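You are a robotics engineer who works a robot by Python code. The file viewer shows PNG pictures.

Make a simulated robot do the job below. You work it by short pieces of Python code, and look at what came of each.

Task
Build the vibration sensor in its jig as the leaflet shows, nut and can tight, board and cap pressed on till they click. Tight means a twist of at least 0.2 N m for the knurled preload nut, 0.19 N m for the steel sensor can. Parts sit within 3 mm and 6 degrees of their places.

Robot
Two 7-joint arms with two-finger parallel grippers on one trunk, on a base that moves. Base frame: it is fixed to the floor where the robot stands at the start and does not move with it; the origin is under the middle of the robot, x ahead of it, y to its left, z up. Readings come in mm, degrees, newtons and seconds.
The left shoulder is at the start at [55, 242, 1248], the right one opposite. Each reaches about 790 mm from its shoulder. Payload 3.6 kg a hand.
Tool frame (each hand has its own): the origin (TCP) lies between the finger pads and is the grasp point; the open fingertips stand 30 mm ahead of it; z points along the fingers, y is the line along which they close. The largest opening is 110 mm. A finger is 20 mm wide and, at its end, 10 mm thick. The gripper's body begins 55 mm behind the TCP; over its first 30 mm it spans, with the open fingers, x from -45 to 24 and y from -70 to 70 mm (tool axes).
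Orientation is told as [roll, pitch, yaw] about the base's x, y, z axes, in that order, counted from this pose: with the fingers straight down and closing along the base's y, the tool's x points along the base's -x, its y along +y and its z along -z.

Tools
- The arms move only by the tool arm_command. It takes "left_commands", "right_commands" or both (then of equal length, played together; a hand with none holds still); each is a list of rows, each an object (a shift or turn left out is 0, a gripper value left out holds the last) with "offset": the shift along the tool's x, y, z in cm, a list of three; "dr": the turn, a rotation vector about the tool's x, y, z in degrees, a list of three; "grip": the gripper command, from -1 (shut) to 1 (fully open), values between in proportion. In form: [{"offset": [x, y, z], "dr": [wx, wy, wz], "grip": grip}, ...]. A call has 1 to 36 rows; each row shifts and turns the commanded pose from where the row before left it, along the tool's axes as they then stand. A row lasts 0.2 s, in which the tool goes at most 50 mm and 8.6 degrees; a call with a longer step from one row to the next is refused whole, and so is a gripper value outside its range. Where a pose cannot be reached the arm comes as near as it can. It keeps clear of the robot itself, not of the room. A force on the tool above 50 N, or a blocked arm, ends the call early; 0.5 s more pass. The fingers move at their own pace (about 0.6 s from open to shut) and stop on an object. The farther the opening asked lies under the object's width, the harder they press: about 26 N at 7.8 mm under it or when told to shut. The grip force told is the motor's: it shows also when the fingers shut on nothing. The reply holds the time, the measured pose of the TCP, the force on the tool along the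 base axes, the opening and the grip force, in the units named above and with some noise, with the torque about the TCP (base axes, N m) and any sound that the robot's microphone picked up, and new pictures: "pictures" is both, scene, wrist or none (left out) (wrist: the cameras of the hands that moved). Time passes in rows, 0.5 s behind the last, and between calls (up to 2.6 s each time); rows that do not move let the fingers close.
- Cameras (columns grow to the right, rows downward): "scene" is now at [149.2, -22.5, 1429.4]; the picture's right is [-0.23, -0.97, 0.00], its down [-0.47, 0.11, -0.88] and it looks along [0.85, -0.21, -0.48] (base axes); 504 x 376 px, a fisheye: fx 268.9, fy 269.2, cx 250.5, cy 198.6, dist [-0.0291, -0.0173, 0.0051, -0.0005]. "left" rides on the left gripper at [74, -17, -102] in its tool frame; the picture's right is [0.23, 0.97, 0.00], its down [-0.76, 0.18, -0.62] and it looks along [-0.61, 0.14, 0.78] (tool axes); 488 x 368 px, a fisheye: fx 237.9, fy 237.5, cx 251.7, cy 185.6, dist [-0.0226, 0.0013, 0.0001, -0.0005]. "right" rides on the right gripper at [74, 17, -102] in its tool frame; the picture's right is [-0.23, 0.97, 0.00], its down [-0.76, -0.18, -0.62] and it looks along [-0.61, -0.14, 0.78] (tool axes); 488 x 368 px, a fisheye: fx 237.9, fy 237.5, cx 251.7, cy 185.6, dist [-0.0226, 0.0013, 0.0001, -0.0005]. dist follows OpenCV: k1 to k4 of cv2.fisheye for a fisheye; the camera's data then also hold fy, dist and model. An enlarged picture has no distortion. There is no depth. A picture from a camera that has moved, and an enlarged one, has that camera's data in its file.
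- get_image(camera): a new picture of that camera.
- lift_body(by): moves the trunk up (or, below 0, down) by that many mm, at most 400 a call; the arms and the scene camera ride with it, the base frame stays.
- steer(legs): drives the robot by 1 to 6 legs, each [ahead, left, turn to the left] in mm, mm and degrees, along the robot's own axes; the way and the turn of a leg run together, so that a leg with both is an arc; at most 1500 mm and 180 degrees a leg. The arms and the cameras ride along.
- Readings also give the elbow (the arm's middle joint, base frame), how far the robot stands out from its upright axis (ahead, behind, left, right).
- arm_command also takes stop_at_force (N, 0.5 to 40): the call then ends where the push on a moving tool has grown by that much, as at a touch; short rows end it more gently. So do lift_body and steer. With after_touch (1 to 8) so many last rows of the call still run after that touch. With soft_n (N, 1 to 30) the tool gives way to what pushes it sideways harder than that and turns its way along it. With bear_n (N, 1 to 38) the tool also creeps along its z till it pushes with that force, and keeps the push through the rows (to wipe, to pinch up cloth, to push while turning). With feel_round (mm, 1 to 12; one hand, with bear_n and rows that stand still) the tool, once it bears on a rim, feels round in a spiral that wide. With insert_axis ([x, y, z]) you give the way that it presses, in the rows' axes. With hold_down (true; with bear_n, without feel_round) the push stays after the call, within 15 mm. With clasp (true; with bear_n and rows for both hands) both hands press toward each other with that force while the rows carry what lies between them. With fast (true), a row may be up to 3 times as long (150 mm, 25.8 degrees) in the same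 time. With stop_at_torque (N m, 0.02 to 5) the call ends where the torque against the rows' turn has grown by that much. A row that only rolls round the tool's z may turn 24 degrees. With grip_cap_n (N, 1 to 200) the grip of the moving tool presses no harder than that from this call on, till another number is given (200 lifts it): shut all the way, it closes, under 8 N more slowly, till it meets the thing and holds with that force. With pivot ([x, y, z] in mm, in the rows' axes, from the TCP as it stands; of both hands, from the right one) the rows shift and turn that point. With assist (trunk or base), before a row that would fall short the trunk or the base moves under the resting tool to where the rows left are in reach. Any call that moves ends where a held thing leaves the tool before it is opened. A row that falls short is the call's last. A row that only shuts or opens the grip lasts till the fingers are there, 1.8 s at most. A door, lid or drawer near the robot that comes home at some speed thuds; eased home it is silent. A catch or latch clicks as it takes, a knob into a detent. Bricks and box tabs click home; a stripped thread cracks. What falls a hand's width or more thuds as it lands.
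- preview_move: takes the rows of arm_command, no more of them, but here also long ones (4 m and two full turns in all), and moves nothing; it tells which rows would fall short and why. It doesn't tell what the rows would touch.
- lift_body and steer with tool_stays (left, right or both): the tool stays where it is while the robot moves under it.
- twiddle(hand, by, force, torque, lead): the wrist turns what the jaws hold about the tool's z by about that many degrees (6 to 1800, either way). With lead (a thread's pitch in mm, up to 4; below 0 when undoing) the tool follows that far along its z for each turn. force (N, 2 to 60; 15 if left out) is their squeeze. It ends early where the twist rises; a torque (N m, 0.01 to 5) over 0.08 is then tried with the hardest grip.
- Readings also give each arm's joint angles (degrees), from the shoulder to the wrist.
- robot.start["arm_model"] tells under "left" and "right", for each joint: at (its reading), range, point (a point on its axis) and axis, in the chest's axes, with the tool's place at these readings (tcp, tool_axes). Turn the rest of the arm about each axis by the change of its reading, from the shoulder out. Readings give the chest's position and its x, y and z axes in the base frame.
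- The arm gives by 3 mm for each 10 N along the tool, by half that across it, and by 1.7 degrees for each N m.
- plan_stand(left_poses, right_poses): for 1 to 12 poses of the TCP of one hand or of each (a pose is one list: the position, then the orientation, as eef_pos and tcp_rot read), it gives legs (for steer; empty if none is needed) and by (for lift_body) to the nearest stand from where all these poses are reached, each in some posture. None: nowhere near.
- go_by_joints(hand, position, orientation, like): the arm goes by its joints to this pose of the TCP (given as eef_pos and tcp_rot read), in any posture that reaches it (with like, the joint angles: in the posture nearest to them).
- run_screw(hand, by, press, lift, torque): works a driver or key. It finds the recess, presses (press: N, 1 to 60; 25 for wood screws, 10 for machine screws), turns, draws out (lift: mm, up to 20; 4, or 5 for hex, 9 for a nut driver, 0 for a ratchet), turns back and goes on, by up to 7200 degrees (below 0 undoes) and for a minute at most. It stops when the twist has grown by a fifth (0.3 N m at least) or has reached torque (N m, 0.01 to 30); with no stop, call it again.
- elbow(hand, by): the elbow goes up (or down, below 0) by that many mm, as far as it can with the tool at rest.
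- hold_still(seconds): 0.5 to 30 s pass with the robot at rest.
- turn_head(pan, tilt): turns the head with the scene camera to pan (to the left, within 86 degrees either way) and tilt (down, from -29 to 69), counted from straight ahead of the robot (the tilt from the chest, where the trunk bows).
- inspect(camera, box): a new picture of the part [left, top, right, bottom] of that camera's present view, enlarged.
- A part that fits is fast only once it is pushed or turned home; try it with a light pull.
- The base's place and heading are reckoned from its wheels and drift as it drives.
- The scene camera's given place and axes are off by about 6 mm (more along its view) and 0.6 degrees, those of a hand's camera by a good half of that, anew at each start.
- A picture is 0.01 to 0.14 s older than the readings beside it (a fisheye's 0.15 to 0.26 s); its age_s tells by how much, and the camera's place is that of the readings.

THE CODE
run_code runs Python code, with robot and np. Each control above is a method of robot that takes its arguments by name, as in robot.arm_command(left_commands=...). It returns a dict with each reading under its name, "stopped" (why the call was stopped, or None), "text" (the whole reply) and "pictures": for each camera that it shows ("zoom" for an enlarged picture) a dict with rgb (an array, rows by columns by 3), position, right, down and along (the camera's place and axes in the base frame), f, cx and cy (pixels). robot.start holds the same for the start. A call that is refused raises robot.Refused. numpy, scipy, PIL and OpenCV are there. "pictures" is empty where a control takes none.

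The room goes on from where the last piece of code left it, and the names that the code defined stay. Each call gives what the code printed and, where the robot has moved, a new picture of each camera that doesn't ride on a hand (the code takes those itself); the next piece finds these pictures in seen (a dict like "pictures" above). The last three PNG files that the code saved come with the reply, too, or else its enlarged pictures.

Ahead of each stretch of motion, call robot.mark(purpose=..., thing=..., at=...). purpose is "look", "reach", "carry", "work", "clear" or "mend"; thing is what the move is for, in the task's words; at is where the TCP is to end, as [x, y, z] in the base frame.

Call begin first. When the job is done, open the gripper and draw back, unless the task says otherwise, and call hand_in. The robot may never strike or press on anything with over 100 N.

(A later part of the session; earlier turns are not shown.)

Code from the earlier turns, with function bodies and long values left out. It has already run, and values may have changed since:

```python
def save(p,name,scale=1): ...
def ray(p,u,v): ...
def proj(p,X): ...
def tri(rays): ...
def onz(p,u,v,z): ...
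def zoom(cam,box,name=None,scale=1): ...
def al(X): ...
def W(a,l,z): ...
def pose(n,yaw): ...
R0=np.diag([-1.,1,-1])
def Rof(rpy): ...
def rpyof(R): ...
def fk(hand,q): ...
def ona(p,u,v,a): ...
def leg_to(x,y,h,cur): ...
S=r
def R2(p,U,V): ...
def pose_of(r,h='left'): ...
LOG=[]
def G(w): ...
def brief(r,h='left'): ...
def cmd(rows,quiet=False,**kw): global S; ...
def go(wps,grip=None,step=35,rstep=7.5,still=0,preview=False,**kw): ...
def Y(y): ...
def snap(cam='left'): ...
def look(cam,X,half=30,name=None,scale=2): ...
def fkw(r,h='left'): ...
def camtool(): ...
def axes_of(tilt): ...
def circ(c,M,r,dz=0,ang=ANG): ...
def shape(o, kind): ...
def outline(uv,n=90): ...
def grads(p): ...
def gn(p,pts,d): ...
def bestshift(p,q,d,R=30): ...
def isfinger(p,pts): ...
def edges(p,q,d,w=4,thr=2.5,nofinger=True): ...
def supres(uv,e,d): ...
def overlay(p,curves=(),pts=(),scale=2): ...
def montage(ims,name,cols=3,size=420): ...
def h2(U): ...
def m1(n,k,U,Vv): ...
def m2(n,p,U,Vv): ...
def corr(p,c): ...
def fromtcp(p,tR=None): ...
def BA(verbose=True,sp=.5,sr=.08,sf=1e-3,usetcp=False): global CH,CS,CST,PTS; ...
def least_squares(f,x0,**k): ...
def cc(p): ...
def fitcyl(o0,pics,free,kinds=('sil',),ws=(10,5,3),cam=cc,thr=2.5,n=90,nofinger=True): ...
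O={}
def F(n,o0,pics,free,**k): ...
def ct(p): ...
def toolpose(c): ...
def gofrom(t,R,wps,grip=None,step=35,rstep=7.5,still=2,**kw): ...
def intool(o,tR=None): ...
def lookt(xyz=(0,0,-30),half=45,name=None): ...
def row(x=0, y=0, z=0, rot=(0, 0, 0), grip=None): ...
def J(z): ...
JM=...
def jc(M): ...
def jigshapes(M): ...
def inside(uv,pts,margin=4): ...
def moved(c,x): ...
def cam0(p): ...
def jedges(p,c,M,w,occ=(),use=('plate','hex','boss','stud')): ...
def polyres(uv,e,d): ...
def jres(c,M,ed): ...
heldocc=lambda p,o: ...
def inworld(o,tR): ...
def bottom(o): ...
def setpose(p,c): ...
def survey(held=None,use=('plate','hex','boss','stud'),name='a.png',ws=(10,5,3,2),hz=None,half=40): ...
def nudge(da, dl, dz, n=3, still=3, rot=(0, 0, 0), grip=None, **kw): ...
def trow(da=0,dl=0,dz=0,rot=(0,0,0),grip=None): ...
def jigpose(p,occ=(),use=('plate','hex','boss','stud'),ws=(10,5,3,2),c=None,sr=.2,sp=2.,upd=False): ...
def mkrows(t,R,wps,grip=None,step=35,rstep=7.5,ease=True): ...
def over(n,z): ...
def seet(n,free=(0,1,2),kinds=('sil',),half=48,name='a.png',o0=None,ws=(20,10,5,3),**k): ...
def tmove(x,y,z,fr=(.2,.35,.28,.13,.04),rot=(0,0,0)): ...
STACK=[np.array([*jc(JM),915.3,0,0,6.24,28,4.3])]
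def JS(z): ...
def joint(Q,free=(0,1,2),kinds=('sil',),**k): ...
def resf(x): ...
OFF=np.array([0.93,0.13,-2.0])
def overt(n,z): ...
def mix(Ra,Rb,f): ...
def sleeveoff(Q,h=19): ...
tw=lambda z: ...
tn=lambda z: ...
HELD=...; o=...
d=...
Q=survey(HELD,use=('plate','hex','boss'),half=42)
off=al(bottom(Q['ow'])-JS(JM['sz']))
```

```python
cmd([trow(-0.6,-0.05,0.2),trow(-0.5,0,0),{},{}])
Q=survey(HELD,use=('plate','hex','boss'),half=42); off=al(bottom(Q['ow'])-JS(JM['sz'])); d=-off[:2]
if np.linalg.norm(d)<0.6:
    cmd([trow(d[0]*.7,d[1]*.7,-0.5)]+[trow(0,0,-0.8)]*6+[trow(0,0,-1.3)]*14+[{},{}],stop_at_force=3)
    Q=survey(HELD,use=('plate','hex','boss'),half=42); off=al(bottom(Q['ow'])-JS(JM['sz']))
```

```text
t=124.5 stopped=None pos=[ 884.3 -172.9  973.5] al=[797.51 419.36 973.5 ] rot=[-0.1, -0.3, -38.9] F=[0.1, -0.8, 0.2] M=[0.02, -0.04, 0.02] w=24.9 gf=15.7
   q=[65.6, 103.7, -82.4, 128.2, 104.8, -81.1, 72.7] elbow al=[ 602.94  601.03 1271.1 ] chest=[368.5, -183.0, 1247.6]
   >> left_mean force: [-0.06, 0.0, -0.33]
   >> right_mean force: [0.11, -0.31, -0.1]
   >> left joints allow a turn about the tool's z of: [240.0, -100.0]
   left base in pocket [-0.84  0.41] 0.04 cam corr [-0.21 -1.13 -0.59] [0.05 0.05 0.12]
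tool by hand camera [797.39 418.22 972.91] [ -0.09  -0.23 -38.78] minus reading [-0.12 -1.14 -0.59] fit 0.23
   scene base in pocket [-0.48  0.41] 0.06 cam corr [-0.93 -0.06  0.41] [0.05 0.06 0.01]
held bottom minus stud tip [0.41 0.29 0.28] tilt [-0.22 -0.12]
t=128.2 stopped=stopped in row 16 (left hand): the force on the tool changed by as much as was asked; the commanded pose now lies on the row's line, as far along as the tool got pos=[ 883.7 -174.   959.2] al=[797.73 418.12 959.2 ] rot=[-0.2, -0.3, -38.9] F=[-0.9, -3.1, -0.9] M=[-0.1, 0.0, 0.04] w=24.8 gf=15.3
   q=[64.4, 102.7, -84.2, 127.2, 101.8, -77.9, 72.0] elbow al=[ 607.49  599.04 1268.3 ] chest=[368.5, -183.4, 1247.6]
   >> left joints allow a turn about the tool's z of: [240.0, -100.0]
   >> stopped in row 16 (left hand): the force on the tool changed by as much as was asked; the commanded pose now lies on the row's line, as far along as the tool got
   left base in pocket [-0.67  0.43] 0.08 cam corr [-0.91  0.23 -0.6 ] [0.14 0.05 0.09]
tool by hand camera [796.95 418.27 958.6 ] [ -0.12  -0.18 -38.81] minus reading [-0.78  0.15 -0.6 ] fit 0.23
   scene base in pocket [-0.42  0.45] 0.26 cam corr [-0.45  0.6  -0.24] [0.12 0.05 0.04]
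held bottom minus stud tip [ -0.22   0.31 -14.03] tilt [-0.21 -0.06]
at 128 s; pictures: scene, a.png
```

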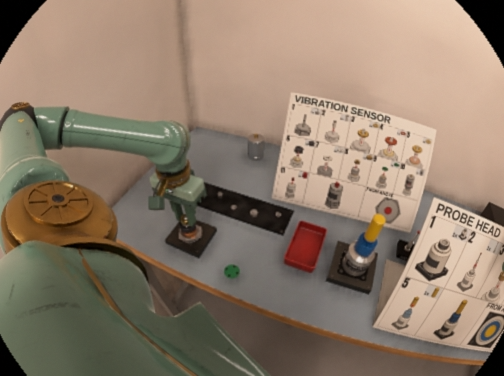

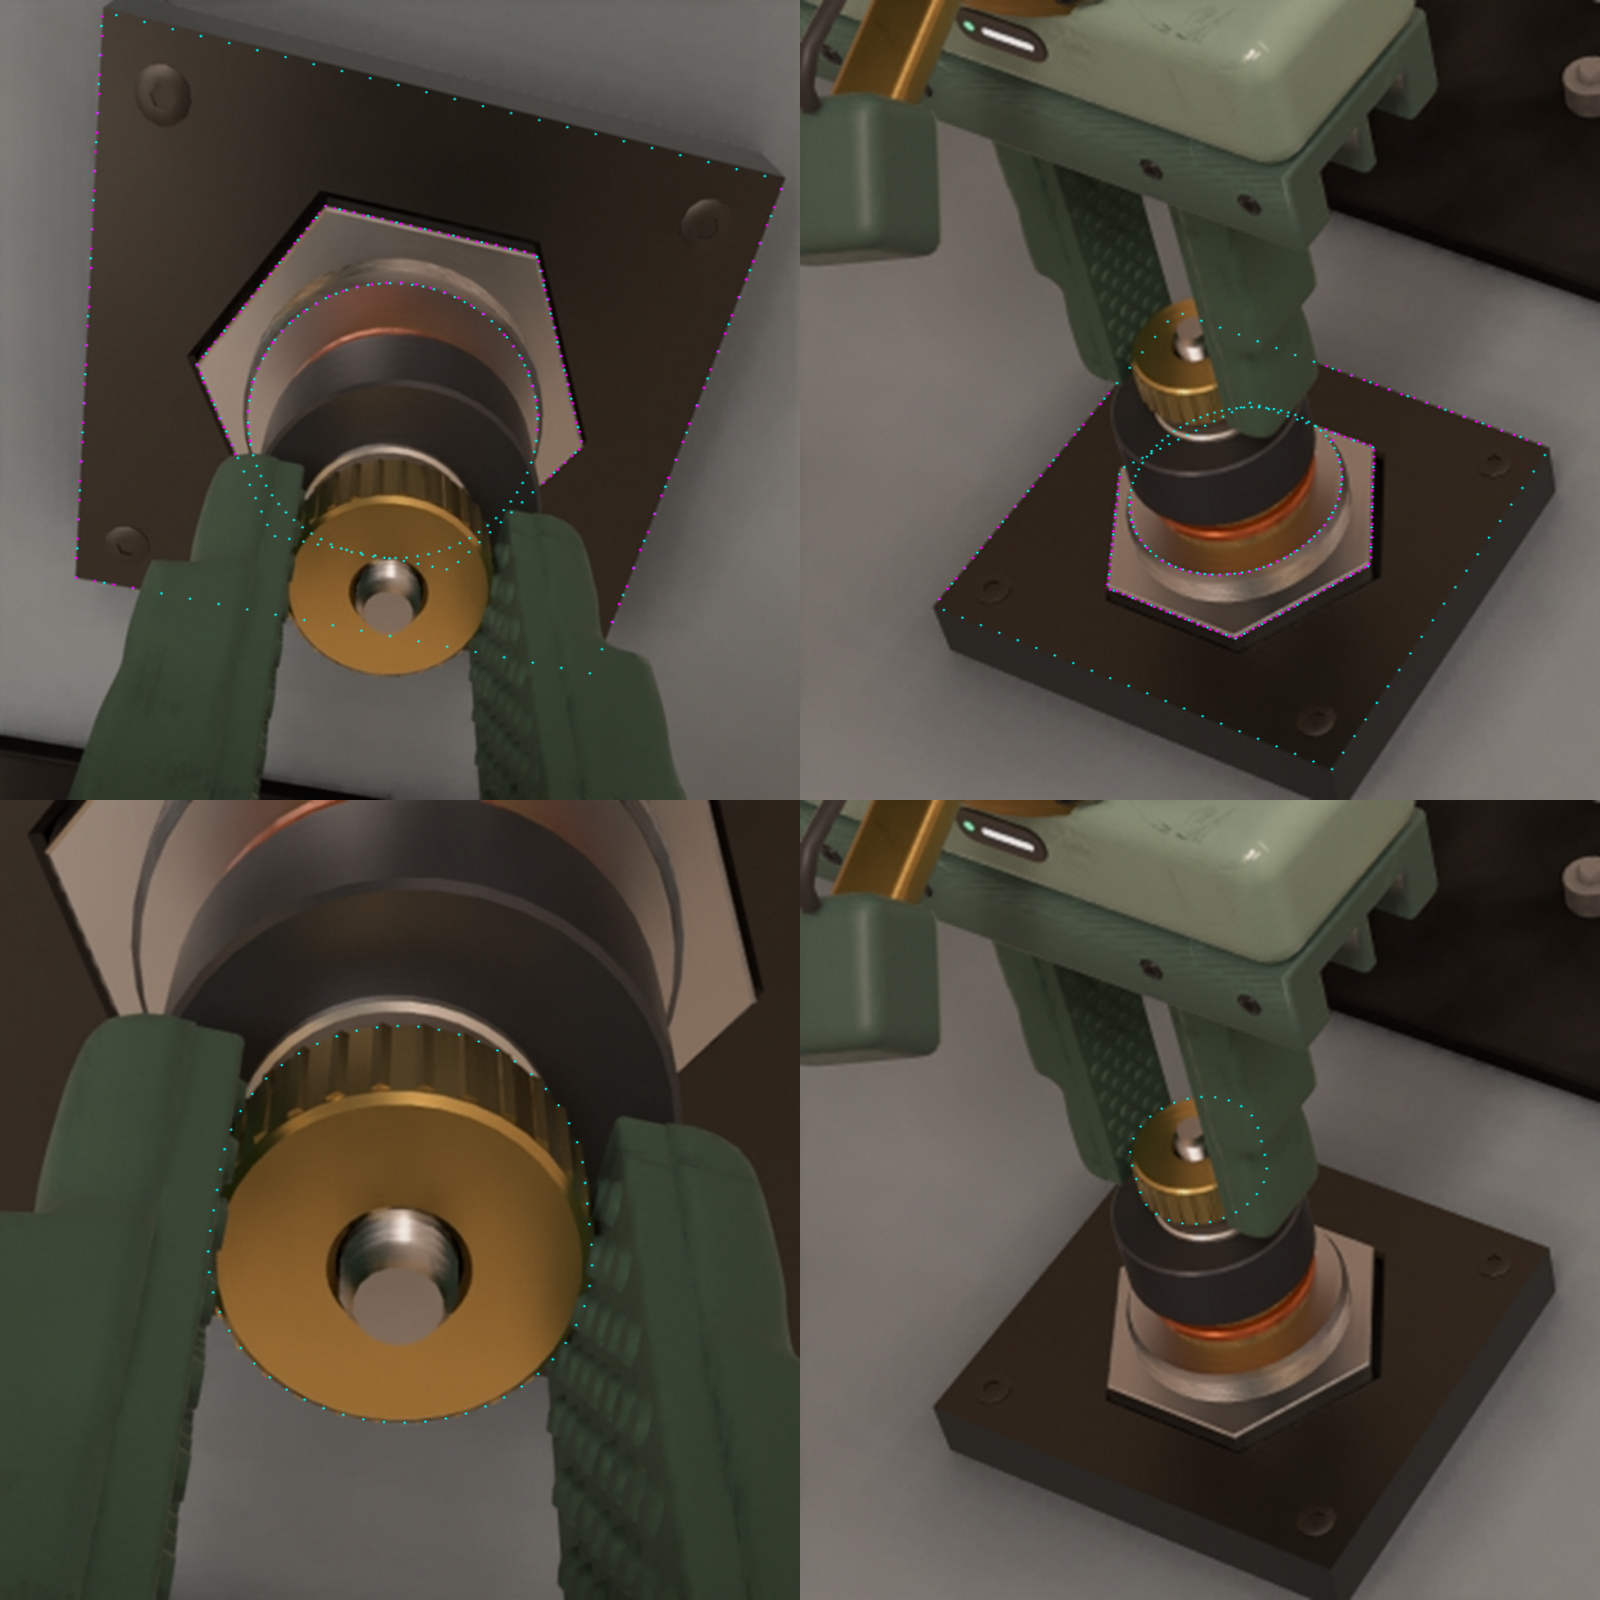

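```python
def roll(deg,stp=22,dz=0):
    n=int(np.ceil(abs(deg)/stp))+1; w=np.ones(n); w[0]=w[-1]=.5; w/=w.sum()
    return [{'offset':[0,0,float(dz*k/10)],'dr':[0,0,float(deg*k)]} if dz else {'dr':[0,0,float(deg*k)]} for k in w]
rows=[trow(0.2,-0.5,0)]+roll(180,18)+[{},{}]
print(robot.preview_move(left_commands=rows)['text'])
z0=Q['t'][2]
robot.mark(purpose='work',thing='knurled preload nut',at=J(953).tolist())
cmd(rows,bear_n=3,stop_at_torque=0.18)
Q=survey(HELD,use=('plate','hex','boss'),half=42); print('advance',z0-Q['t'][2])
```

```text
every row is in reach
t=131.1 stopped=None pos=[ 882.5 -173.2  957.1] al=[796.29 418.   957.1 ] rot=[0.2, 0.0, 140.8] F=[1.7, -1.9, 5.1] M=[-0.03, 0.01, 0.01] w=24.8 gf=15.7
   q=[59.8, 102.6, -80.4, 126.9, 101.8, -76.6, -108.6] elbow al=[ 607.68  602.79 1271.9 ] chest=[368.2, -183.3, 1247.6]
   >> left_mean force: [0.84, -2.6, 2.49]
   >> right_mean force: [-0.16, -0.08, 0.26]
   >> left joints allow a turn about the tool's z of: [60.0, -280.0]
   left base in pocket [-1.28  1.63] -1.29 cam corr [-0.53  2.64  3.28] [-6.32 -0.03  0.55]
tool by hand camera [791.78 425.45 959.8 ] [  5.1    3.99 141.52] minus reading [-4.51  7.46  2.7 ] fit 0.25
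   scene base in pocket [-0.6   0.36] -0.06 cam corr [-0.46  0.55 -0.14] [0.04 0.07 0.02]
held bottom minus stud tip [ -4.88   3.16 -12.69] tilt [-6.47  0.06]
advance -1.200861991961574
at 131 s; pictures: scene, a.png
```

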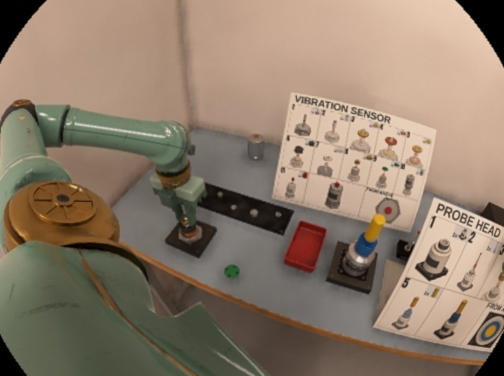

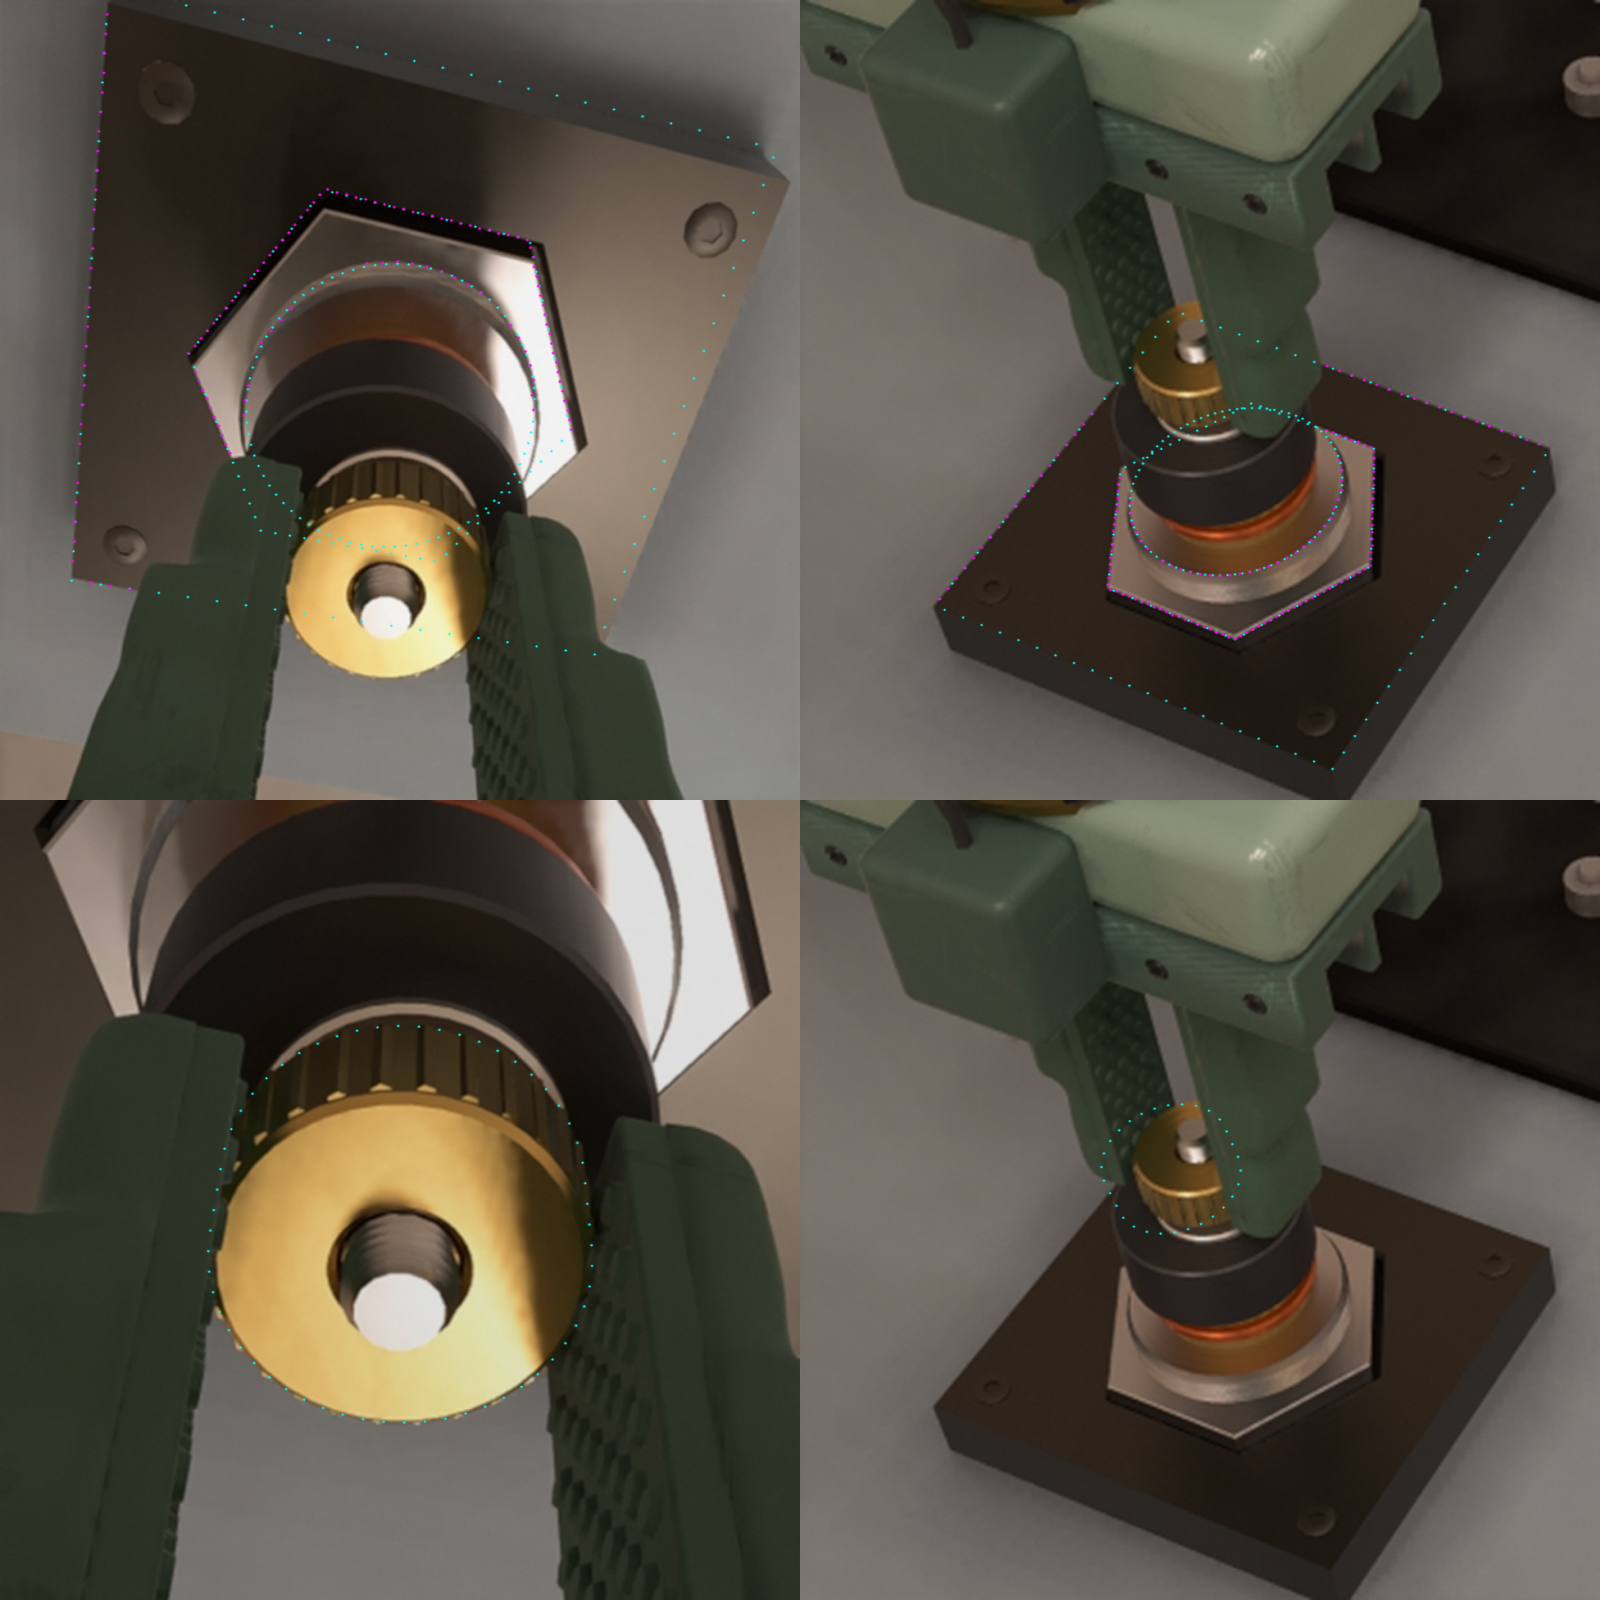

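```python
JM['hx'],JM['hy']=W(-0.67,0.42,0)[:2]; JM['hyaw']=0.05
cmd([trow(0.8,-0.55,0.5)],quiet=True)
S=robot.twiddle(hand='left',by=1750,force=15,torque=0.3,lead=1.25); LOG.append(S); brief(S)
zh=lookt((0,0,-28),50,'a.png'); zs=look('scene',J(920),28,'b.png')
```

```text
t=192.2 stopped=the twist at the wrist rose to the torque asked for pos=[ 883.7 -173.3  953. ] al=[797.29 418.67 953.  ] rot=[-0.1, -0.5, -169.6] F=[0.1, -0.1, 0.4] M=[0.0, 0.0, 0.01] w=38.6 gf=0.1
   q=[4.0, 112.9, -38.1, 126.4, 101.3, -52.5, -64.2] elbow al=[ 653.43  564.89 1349.9 ] chest=[368.6, -183.1, 1247.5]
   >> left_mean force: [-0.21, 0.15, 0.55]
   >> right_mean force: [0.22, -0.33, -0.02]
   >> fingers rolled: 1263.0
   >> strokes: 10
   >> stopped: the twist at the wrist rose to the torque asked for
at 192 s; pictures: scene, a.png, b.png
```

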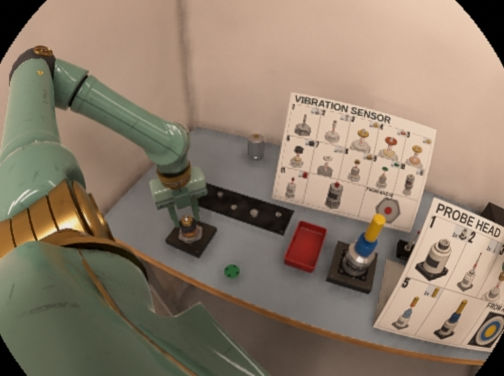

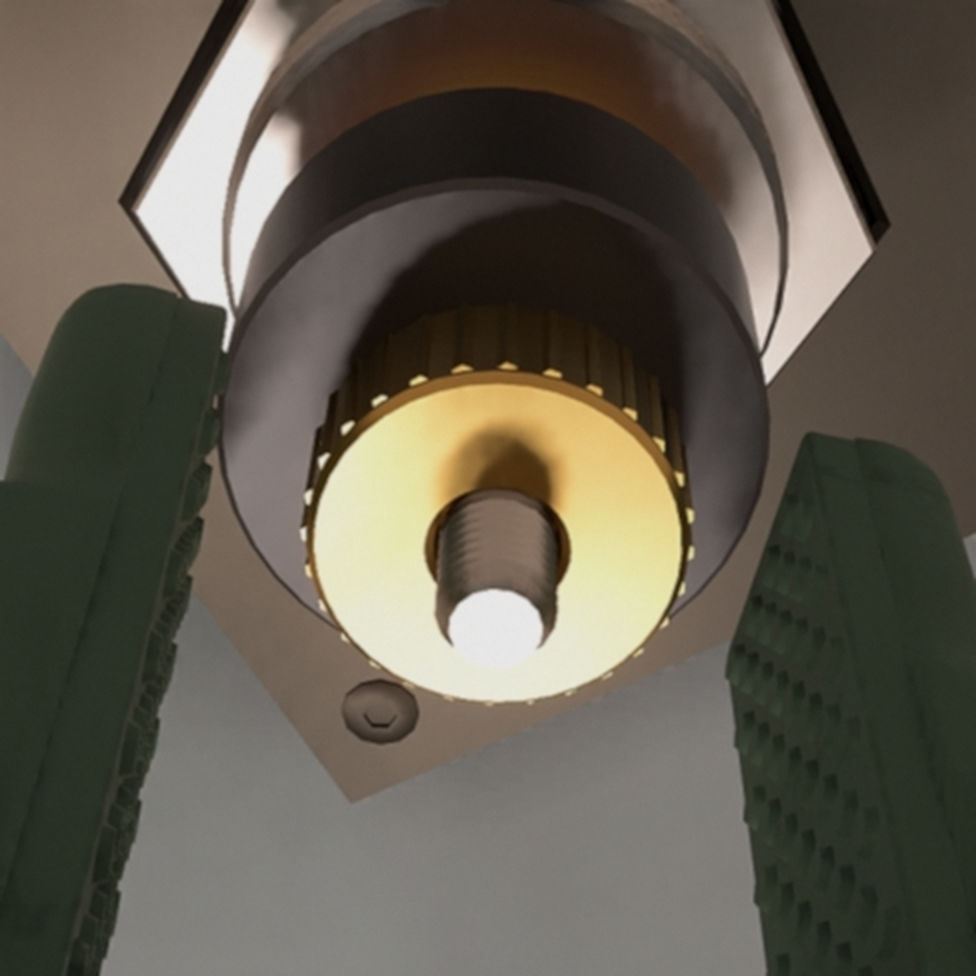

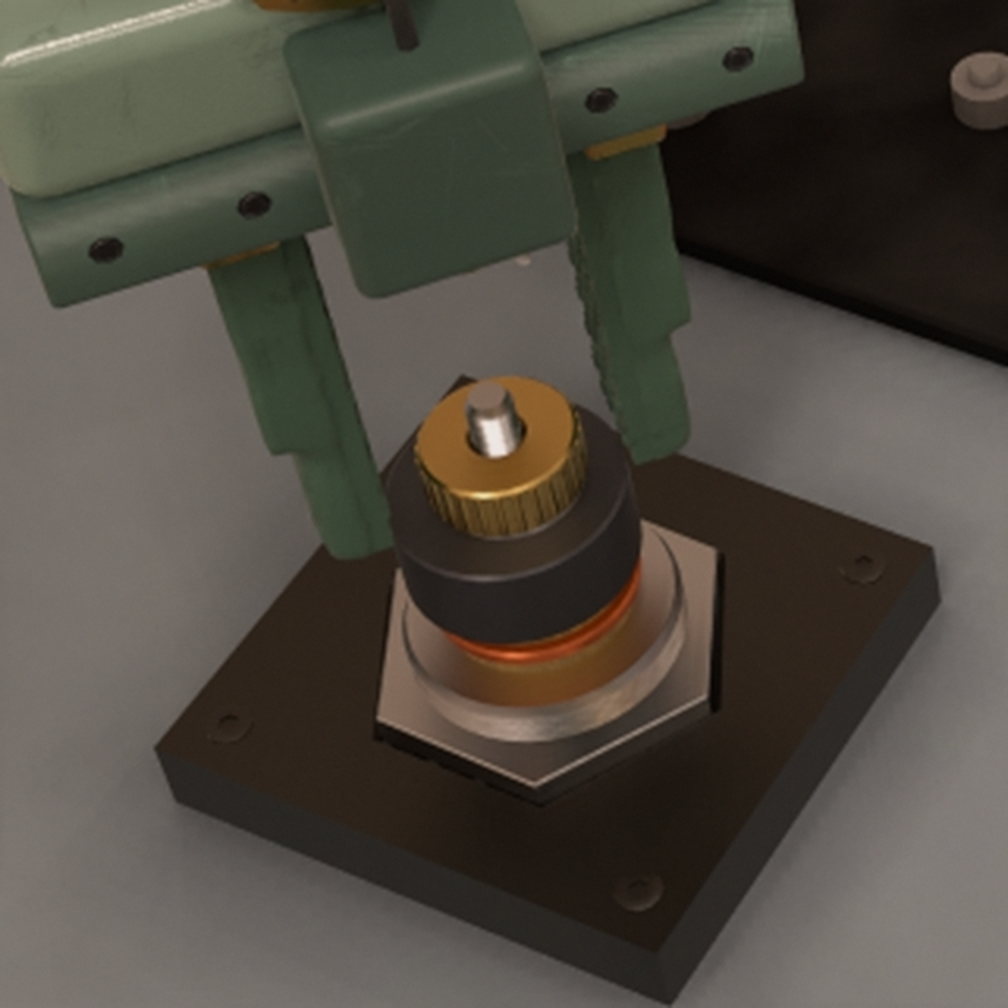

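```python
def cam0(p):
    if p['cam']=='scene': return corr(p,CS)
    c=corr(fromtcp(p),CH); c['position']=c['position']+Y(-39)@R0@OFF-p['tcp'][1]@R0@OFF; return c
STACK.append(np.array([*jc(JM),929.5,0,0,13.02,9.6,4.36]))
Q=survey(None,use=('plate','hex'),half=50,ws=(6,4,3,2))
o2,e,ims=fitcyl([*jc(JM),929.5,0,0,13.02,9.6,4.36],[Q['zh'],Q['zs']],[0,1,2],('top',),ws=(6,4,3,2)); print('nut top edge',al(o2[:3]-JS(0)),e)
o3,e,ims2=fitcyl([*jc(JM),916.8,0,0,20.0,16.7,4.36],[Q['zh'],Q['zs']],[0,1,2],('top',),ws=(6,4,3,2),thr=1.2); print('mass top edge',al(o3[:3]-JS(0)),e)
montage(ims+ims2,'b.png',2,500)
zb=look('scene',O['board'][:3],22,'c.png')
```

```text
left base in pocket [0.06 0.14] -1.33 cam corr [ 0.89 -0.48  2.45] [ 0.   -0.05  0.  ]
tool by hand camera [799.61 419.09 955.44] [  -0.1    -0.45 -169.6 ] minus reading [2.31 0.42 2.44] fit 0.25
   scene base in pocket [-0.15 -0.13] -1.38 cam corr [-0.53  0.55 -0.21] [ 0.06  0.03 -0.02]
nut top edge [  0.08   0.06 929.86] 0.28600823080822124
mass top edge [ -0.09   0.8  917.17] 0.28244848106320575
at 192 s; pictures: a.png, b.png, c.png
```

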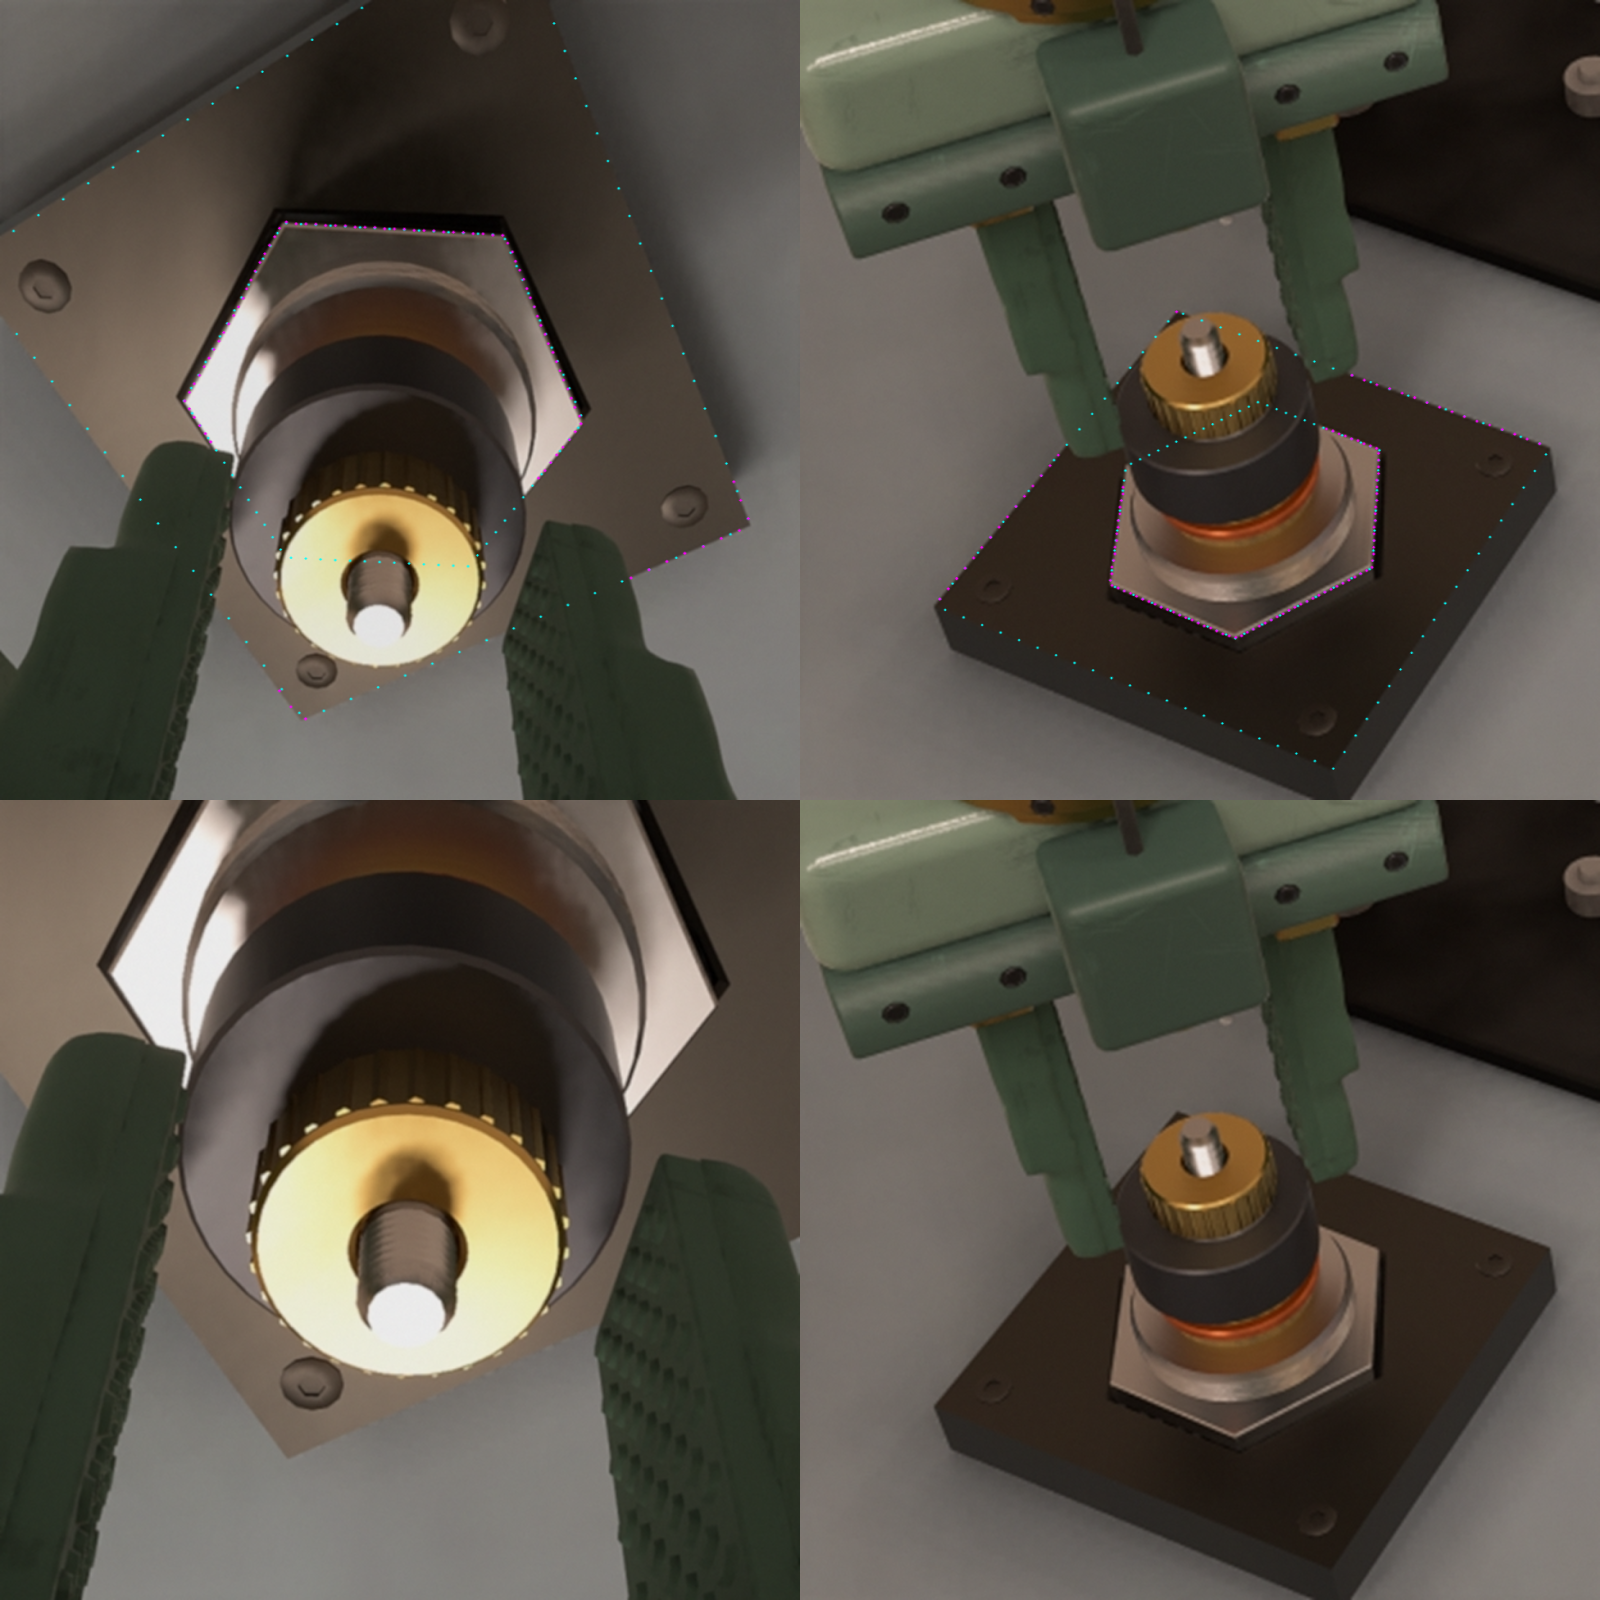

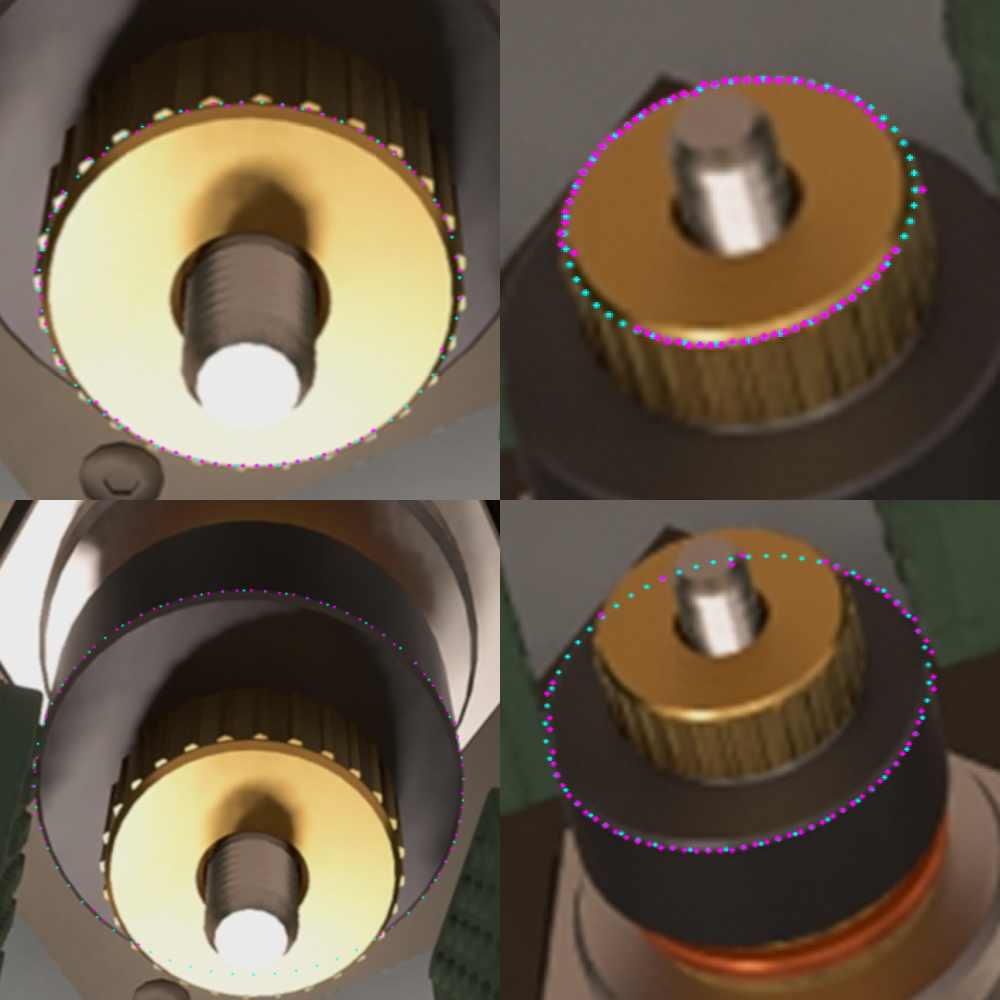

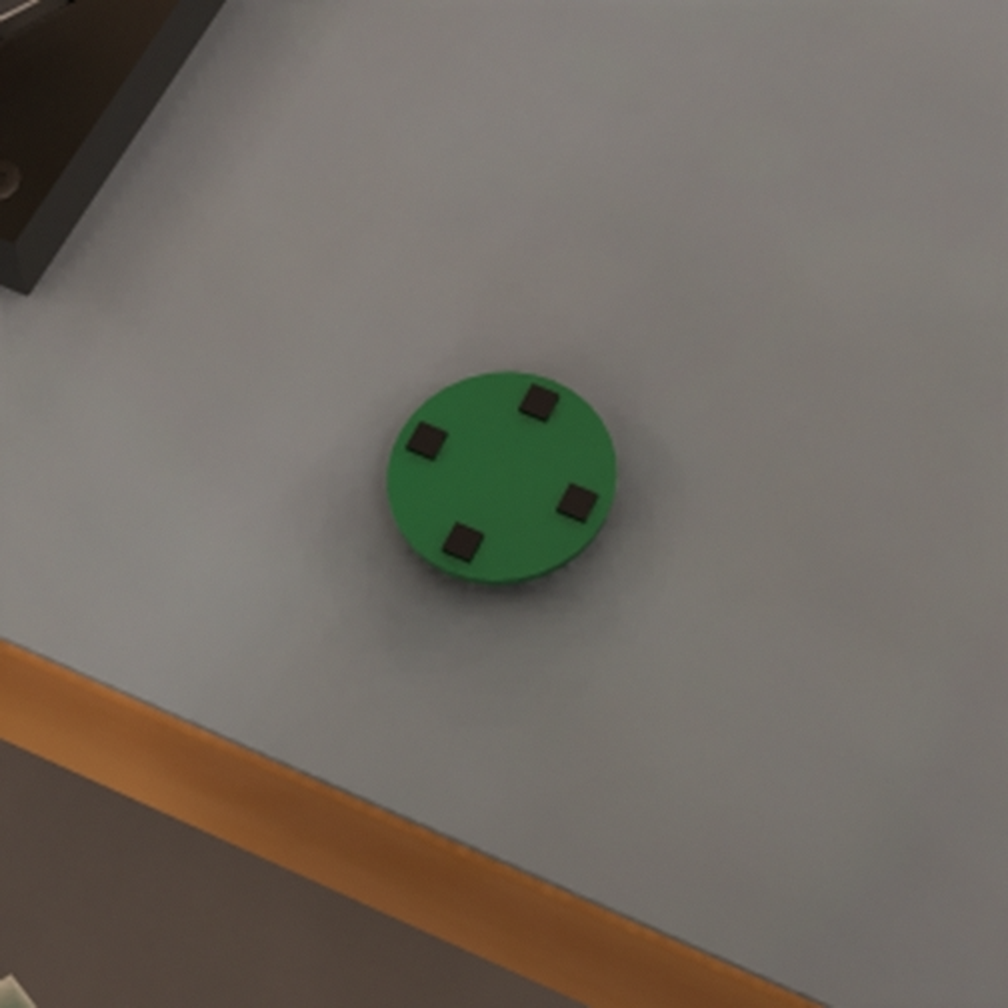

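```python
zl=zoom('scene',[360,157,406,203],'a.png',2)
cb=cam0(zb)
ch=np.array([onz(cb,h2(u),h2(v),869) for u,v in ((539,402),(427,440),(463,542),(578,502))]); c0=ch.mean(0); print(al(c0),[round(np.degrees(np.arctan2(*(al(c-c0)[[1,0]]))),1) for c in ch],np.linalg.norm(ch-c0,axis=1))
```

```text
[753.25 277.93 869.  ] [np.float64(0.8), np.float64(90.5), np.float64(-179.4), np.float64(-89.2)] [13.15 13.14 13.2  13.19]
at 192 s; pictures: a.png
```

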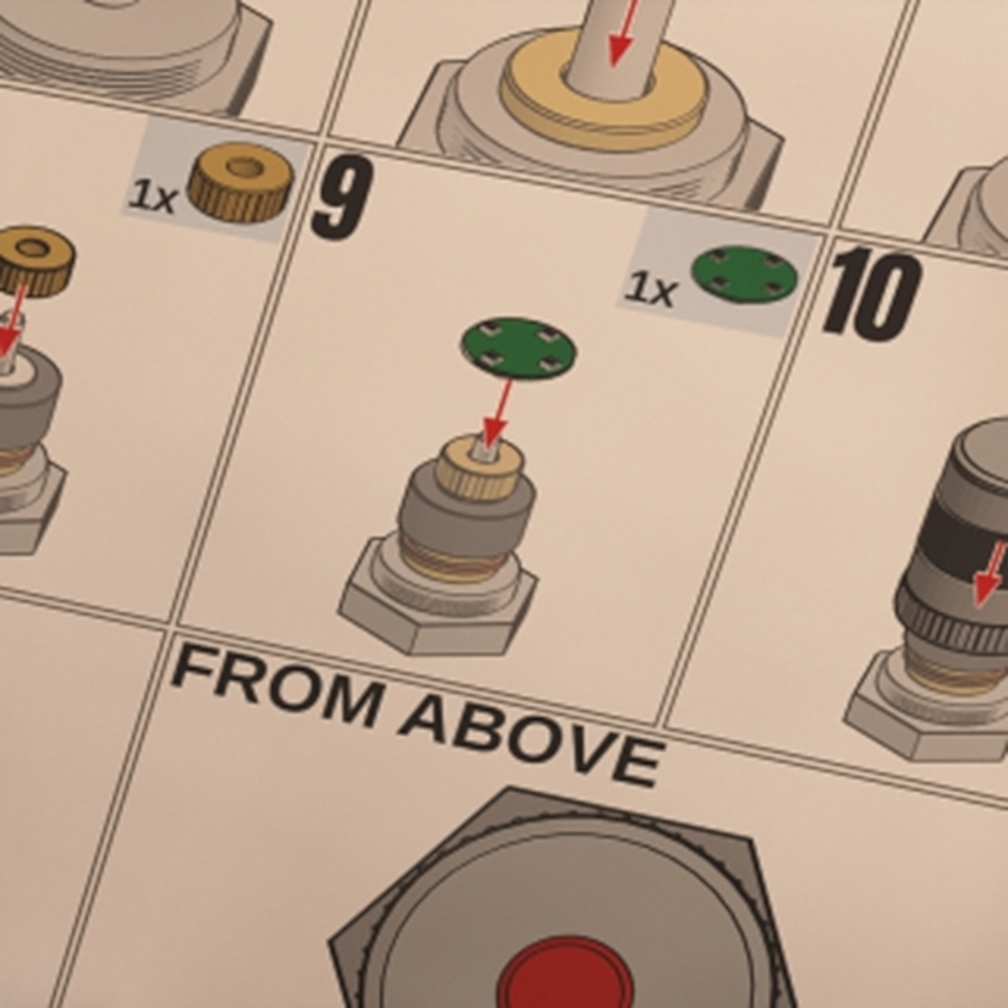

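```python
O['board'][:3]=W(753.2,278.1,868.0)
t,R=Q['t'],pose_of(S)[1]
wps=[(t+[0,0,26],Y(-155)),(W(780,360,978),Y(-110)),(W(757,292,945),Y(-55)),(overt('board',914),Y(-39))]
rows=mkrows(t,R,wps,grip=G(50),step=30,rstep=8.3); print(len(rows),robot.preview_move(left_commands=rows)['text'])
robot.mark(purpose='reach',thing='board',at=overt('board',896).tolist())
cmd(rows+[{},{}])
zb1=lookt(intool(O['board'])[:3],48,'a.png'); zb2=look('scene',O['board'][:3],28,'b.png')
o=seet('board',kinds=('top',),nofinger=False,name='c.png')
```

```text
19 every row is in reach
t=196.4 stopped=None pos=[ 758.  -253.3  912.8] al=[749.46 277.56 912.8 ] rot=[0.1, -0.3, -38.7] F=[-0.3, -0.4, -0.4] M=[-0.04, 0.01, 0.0] w=50.7 gf=0.0
   q=[-53.0, 122.9, 14.7, 137.0, 76.5, -53.9, 117.5] elbow al=[ 769.82  474.22 1314.6 ] chest=[368.5, -182.9, 1247.5]
   >> left_mean force: [0.05, -0.5, 0.15]
   >> right_mean force: [0.07, -0.18, -0.12]
   >> left joints allow a turn about the tool's z of: [300.0, -60.0]
board in tool [  1.94   0.75 -44.64  -0.1    0.3   17.87   1.6    4.  ] expected [  3.51   0.46 -44.82] fit 0.31
at 196 s; pictures: scene, a.png, b.png, c.png
```

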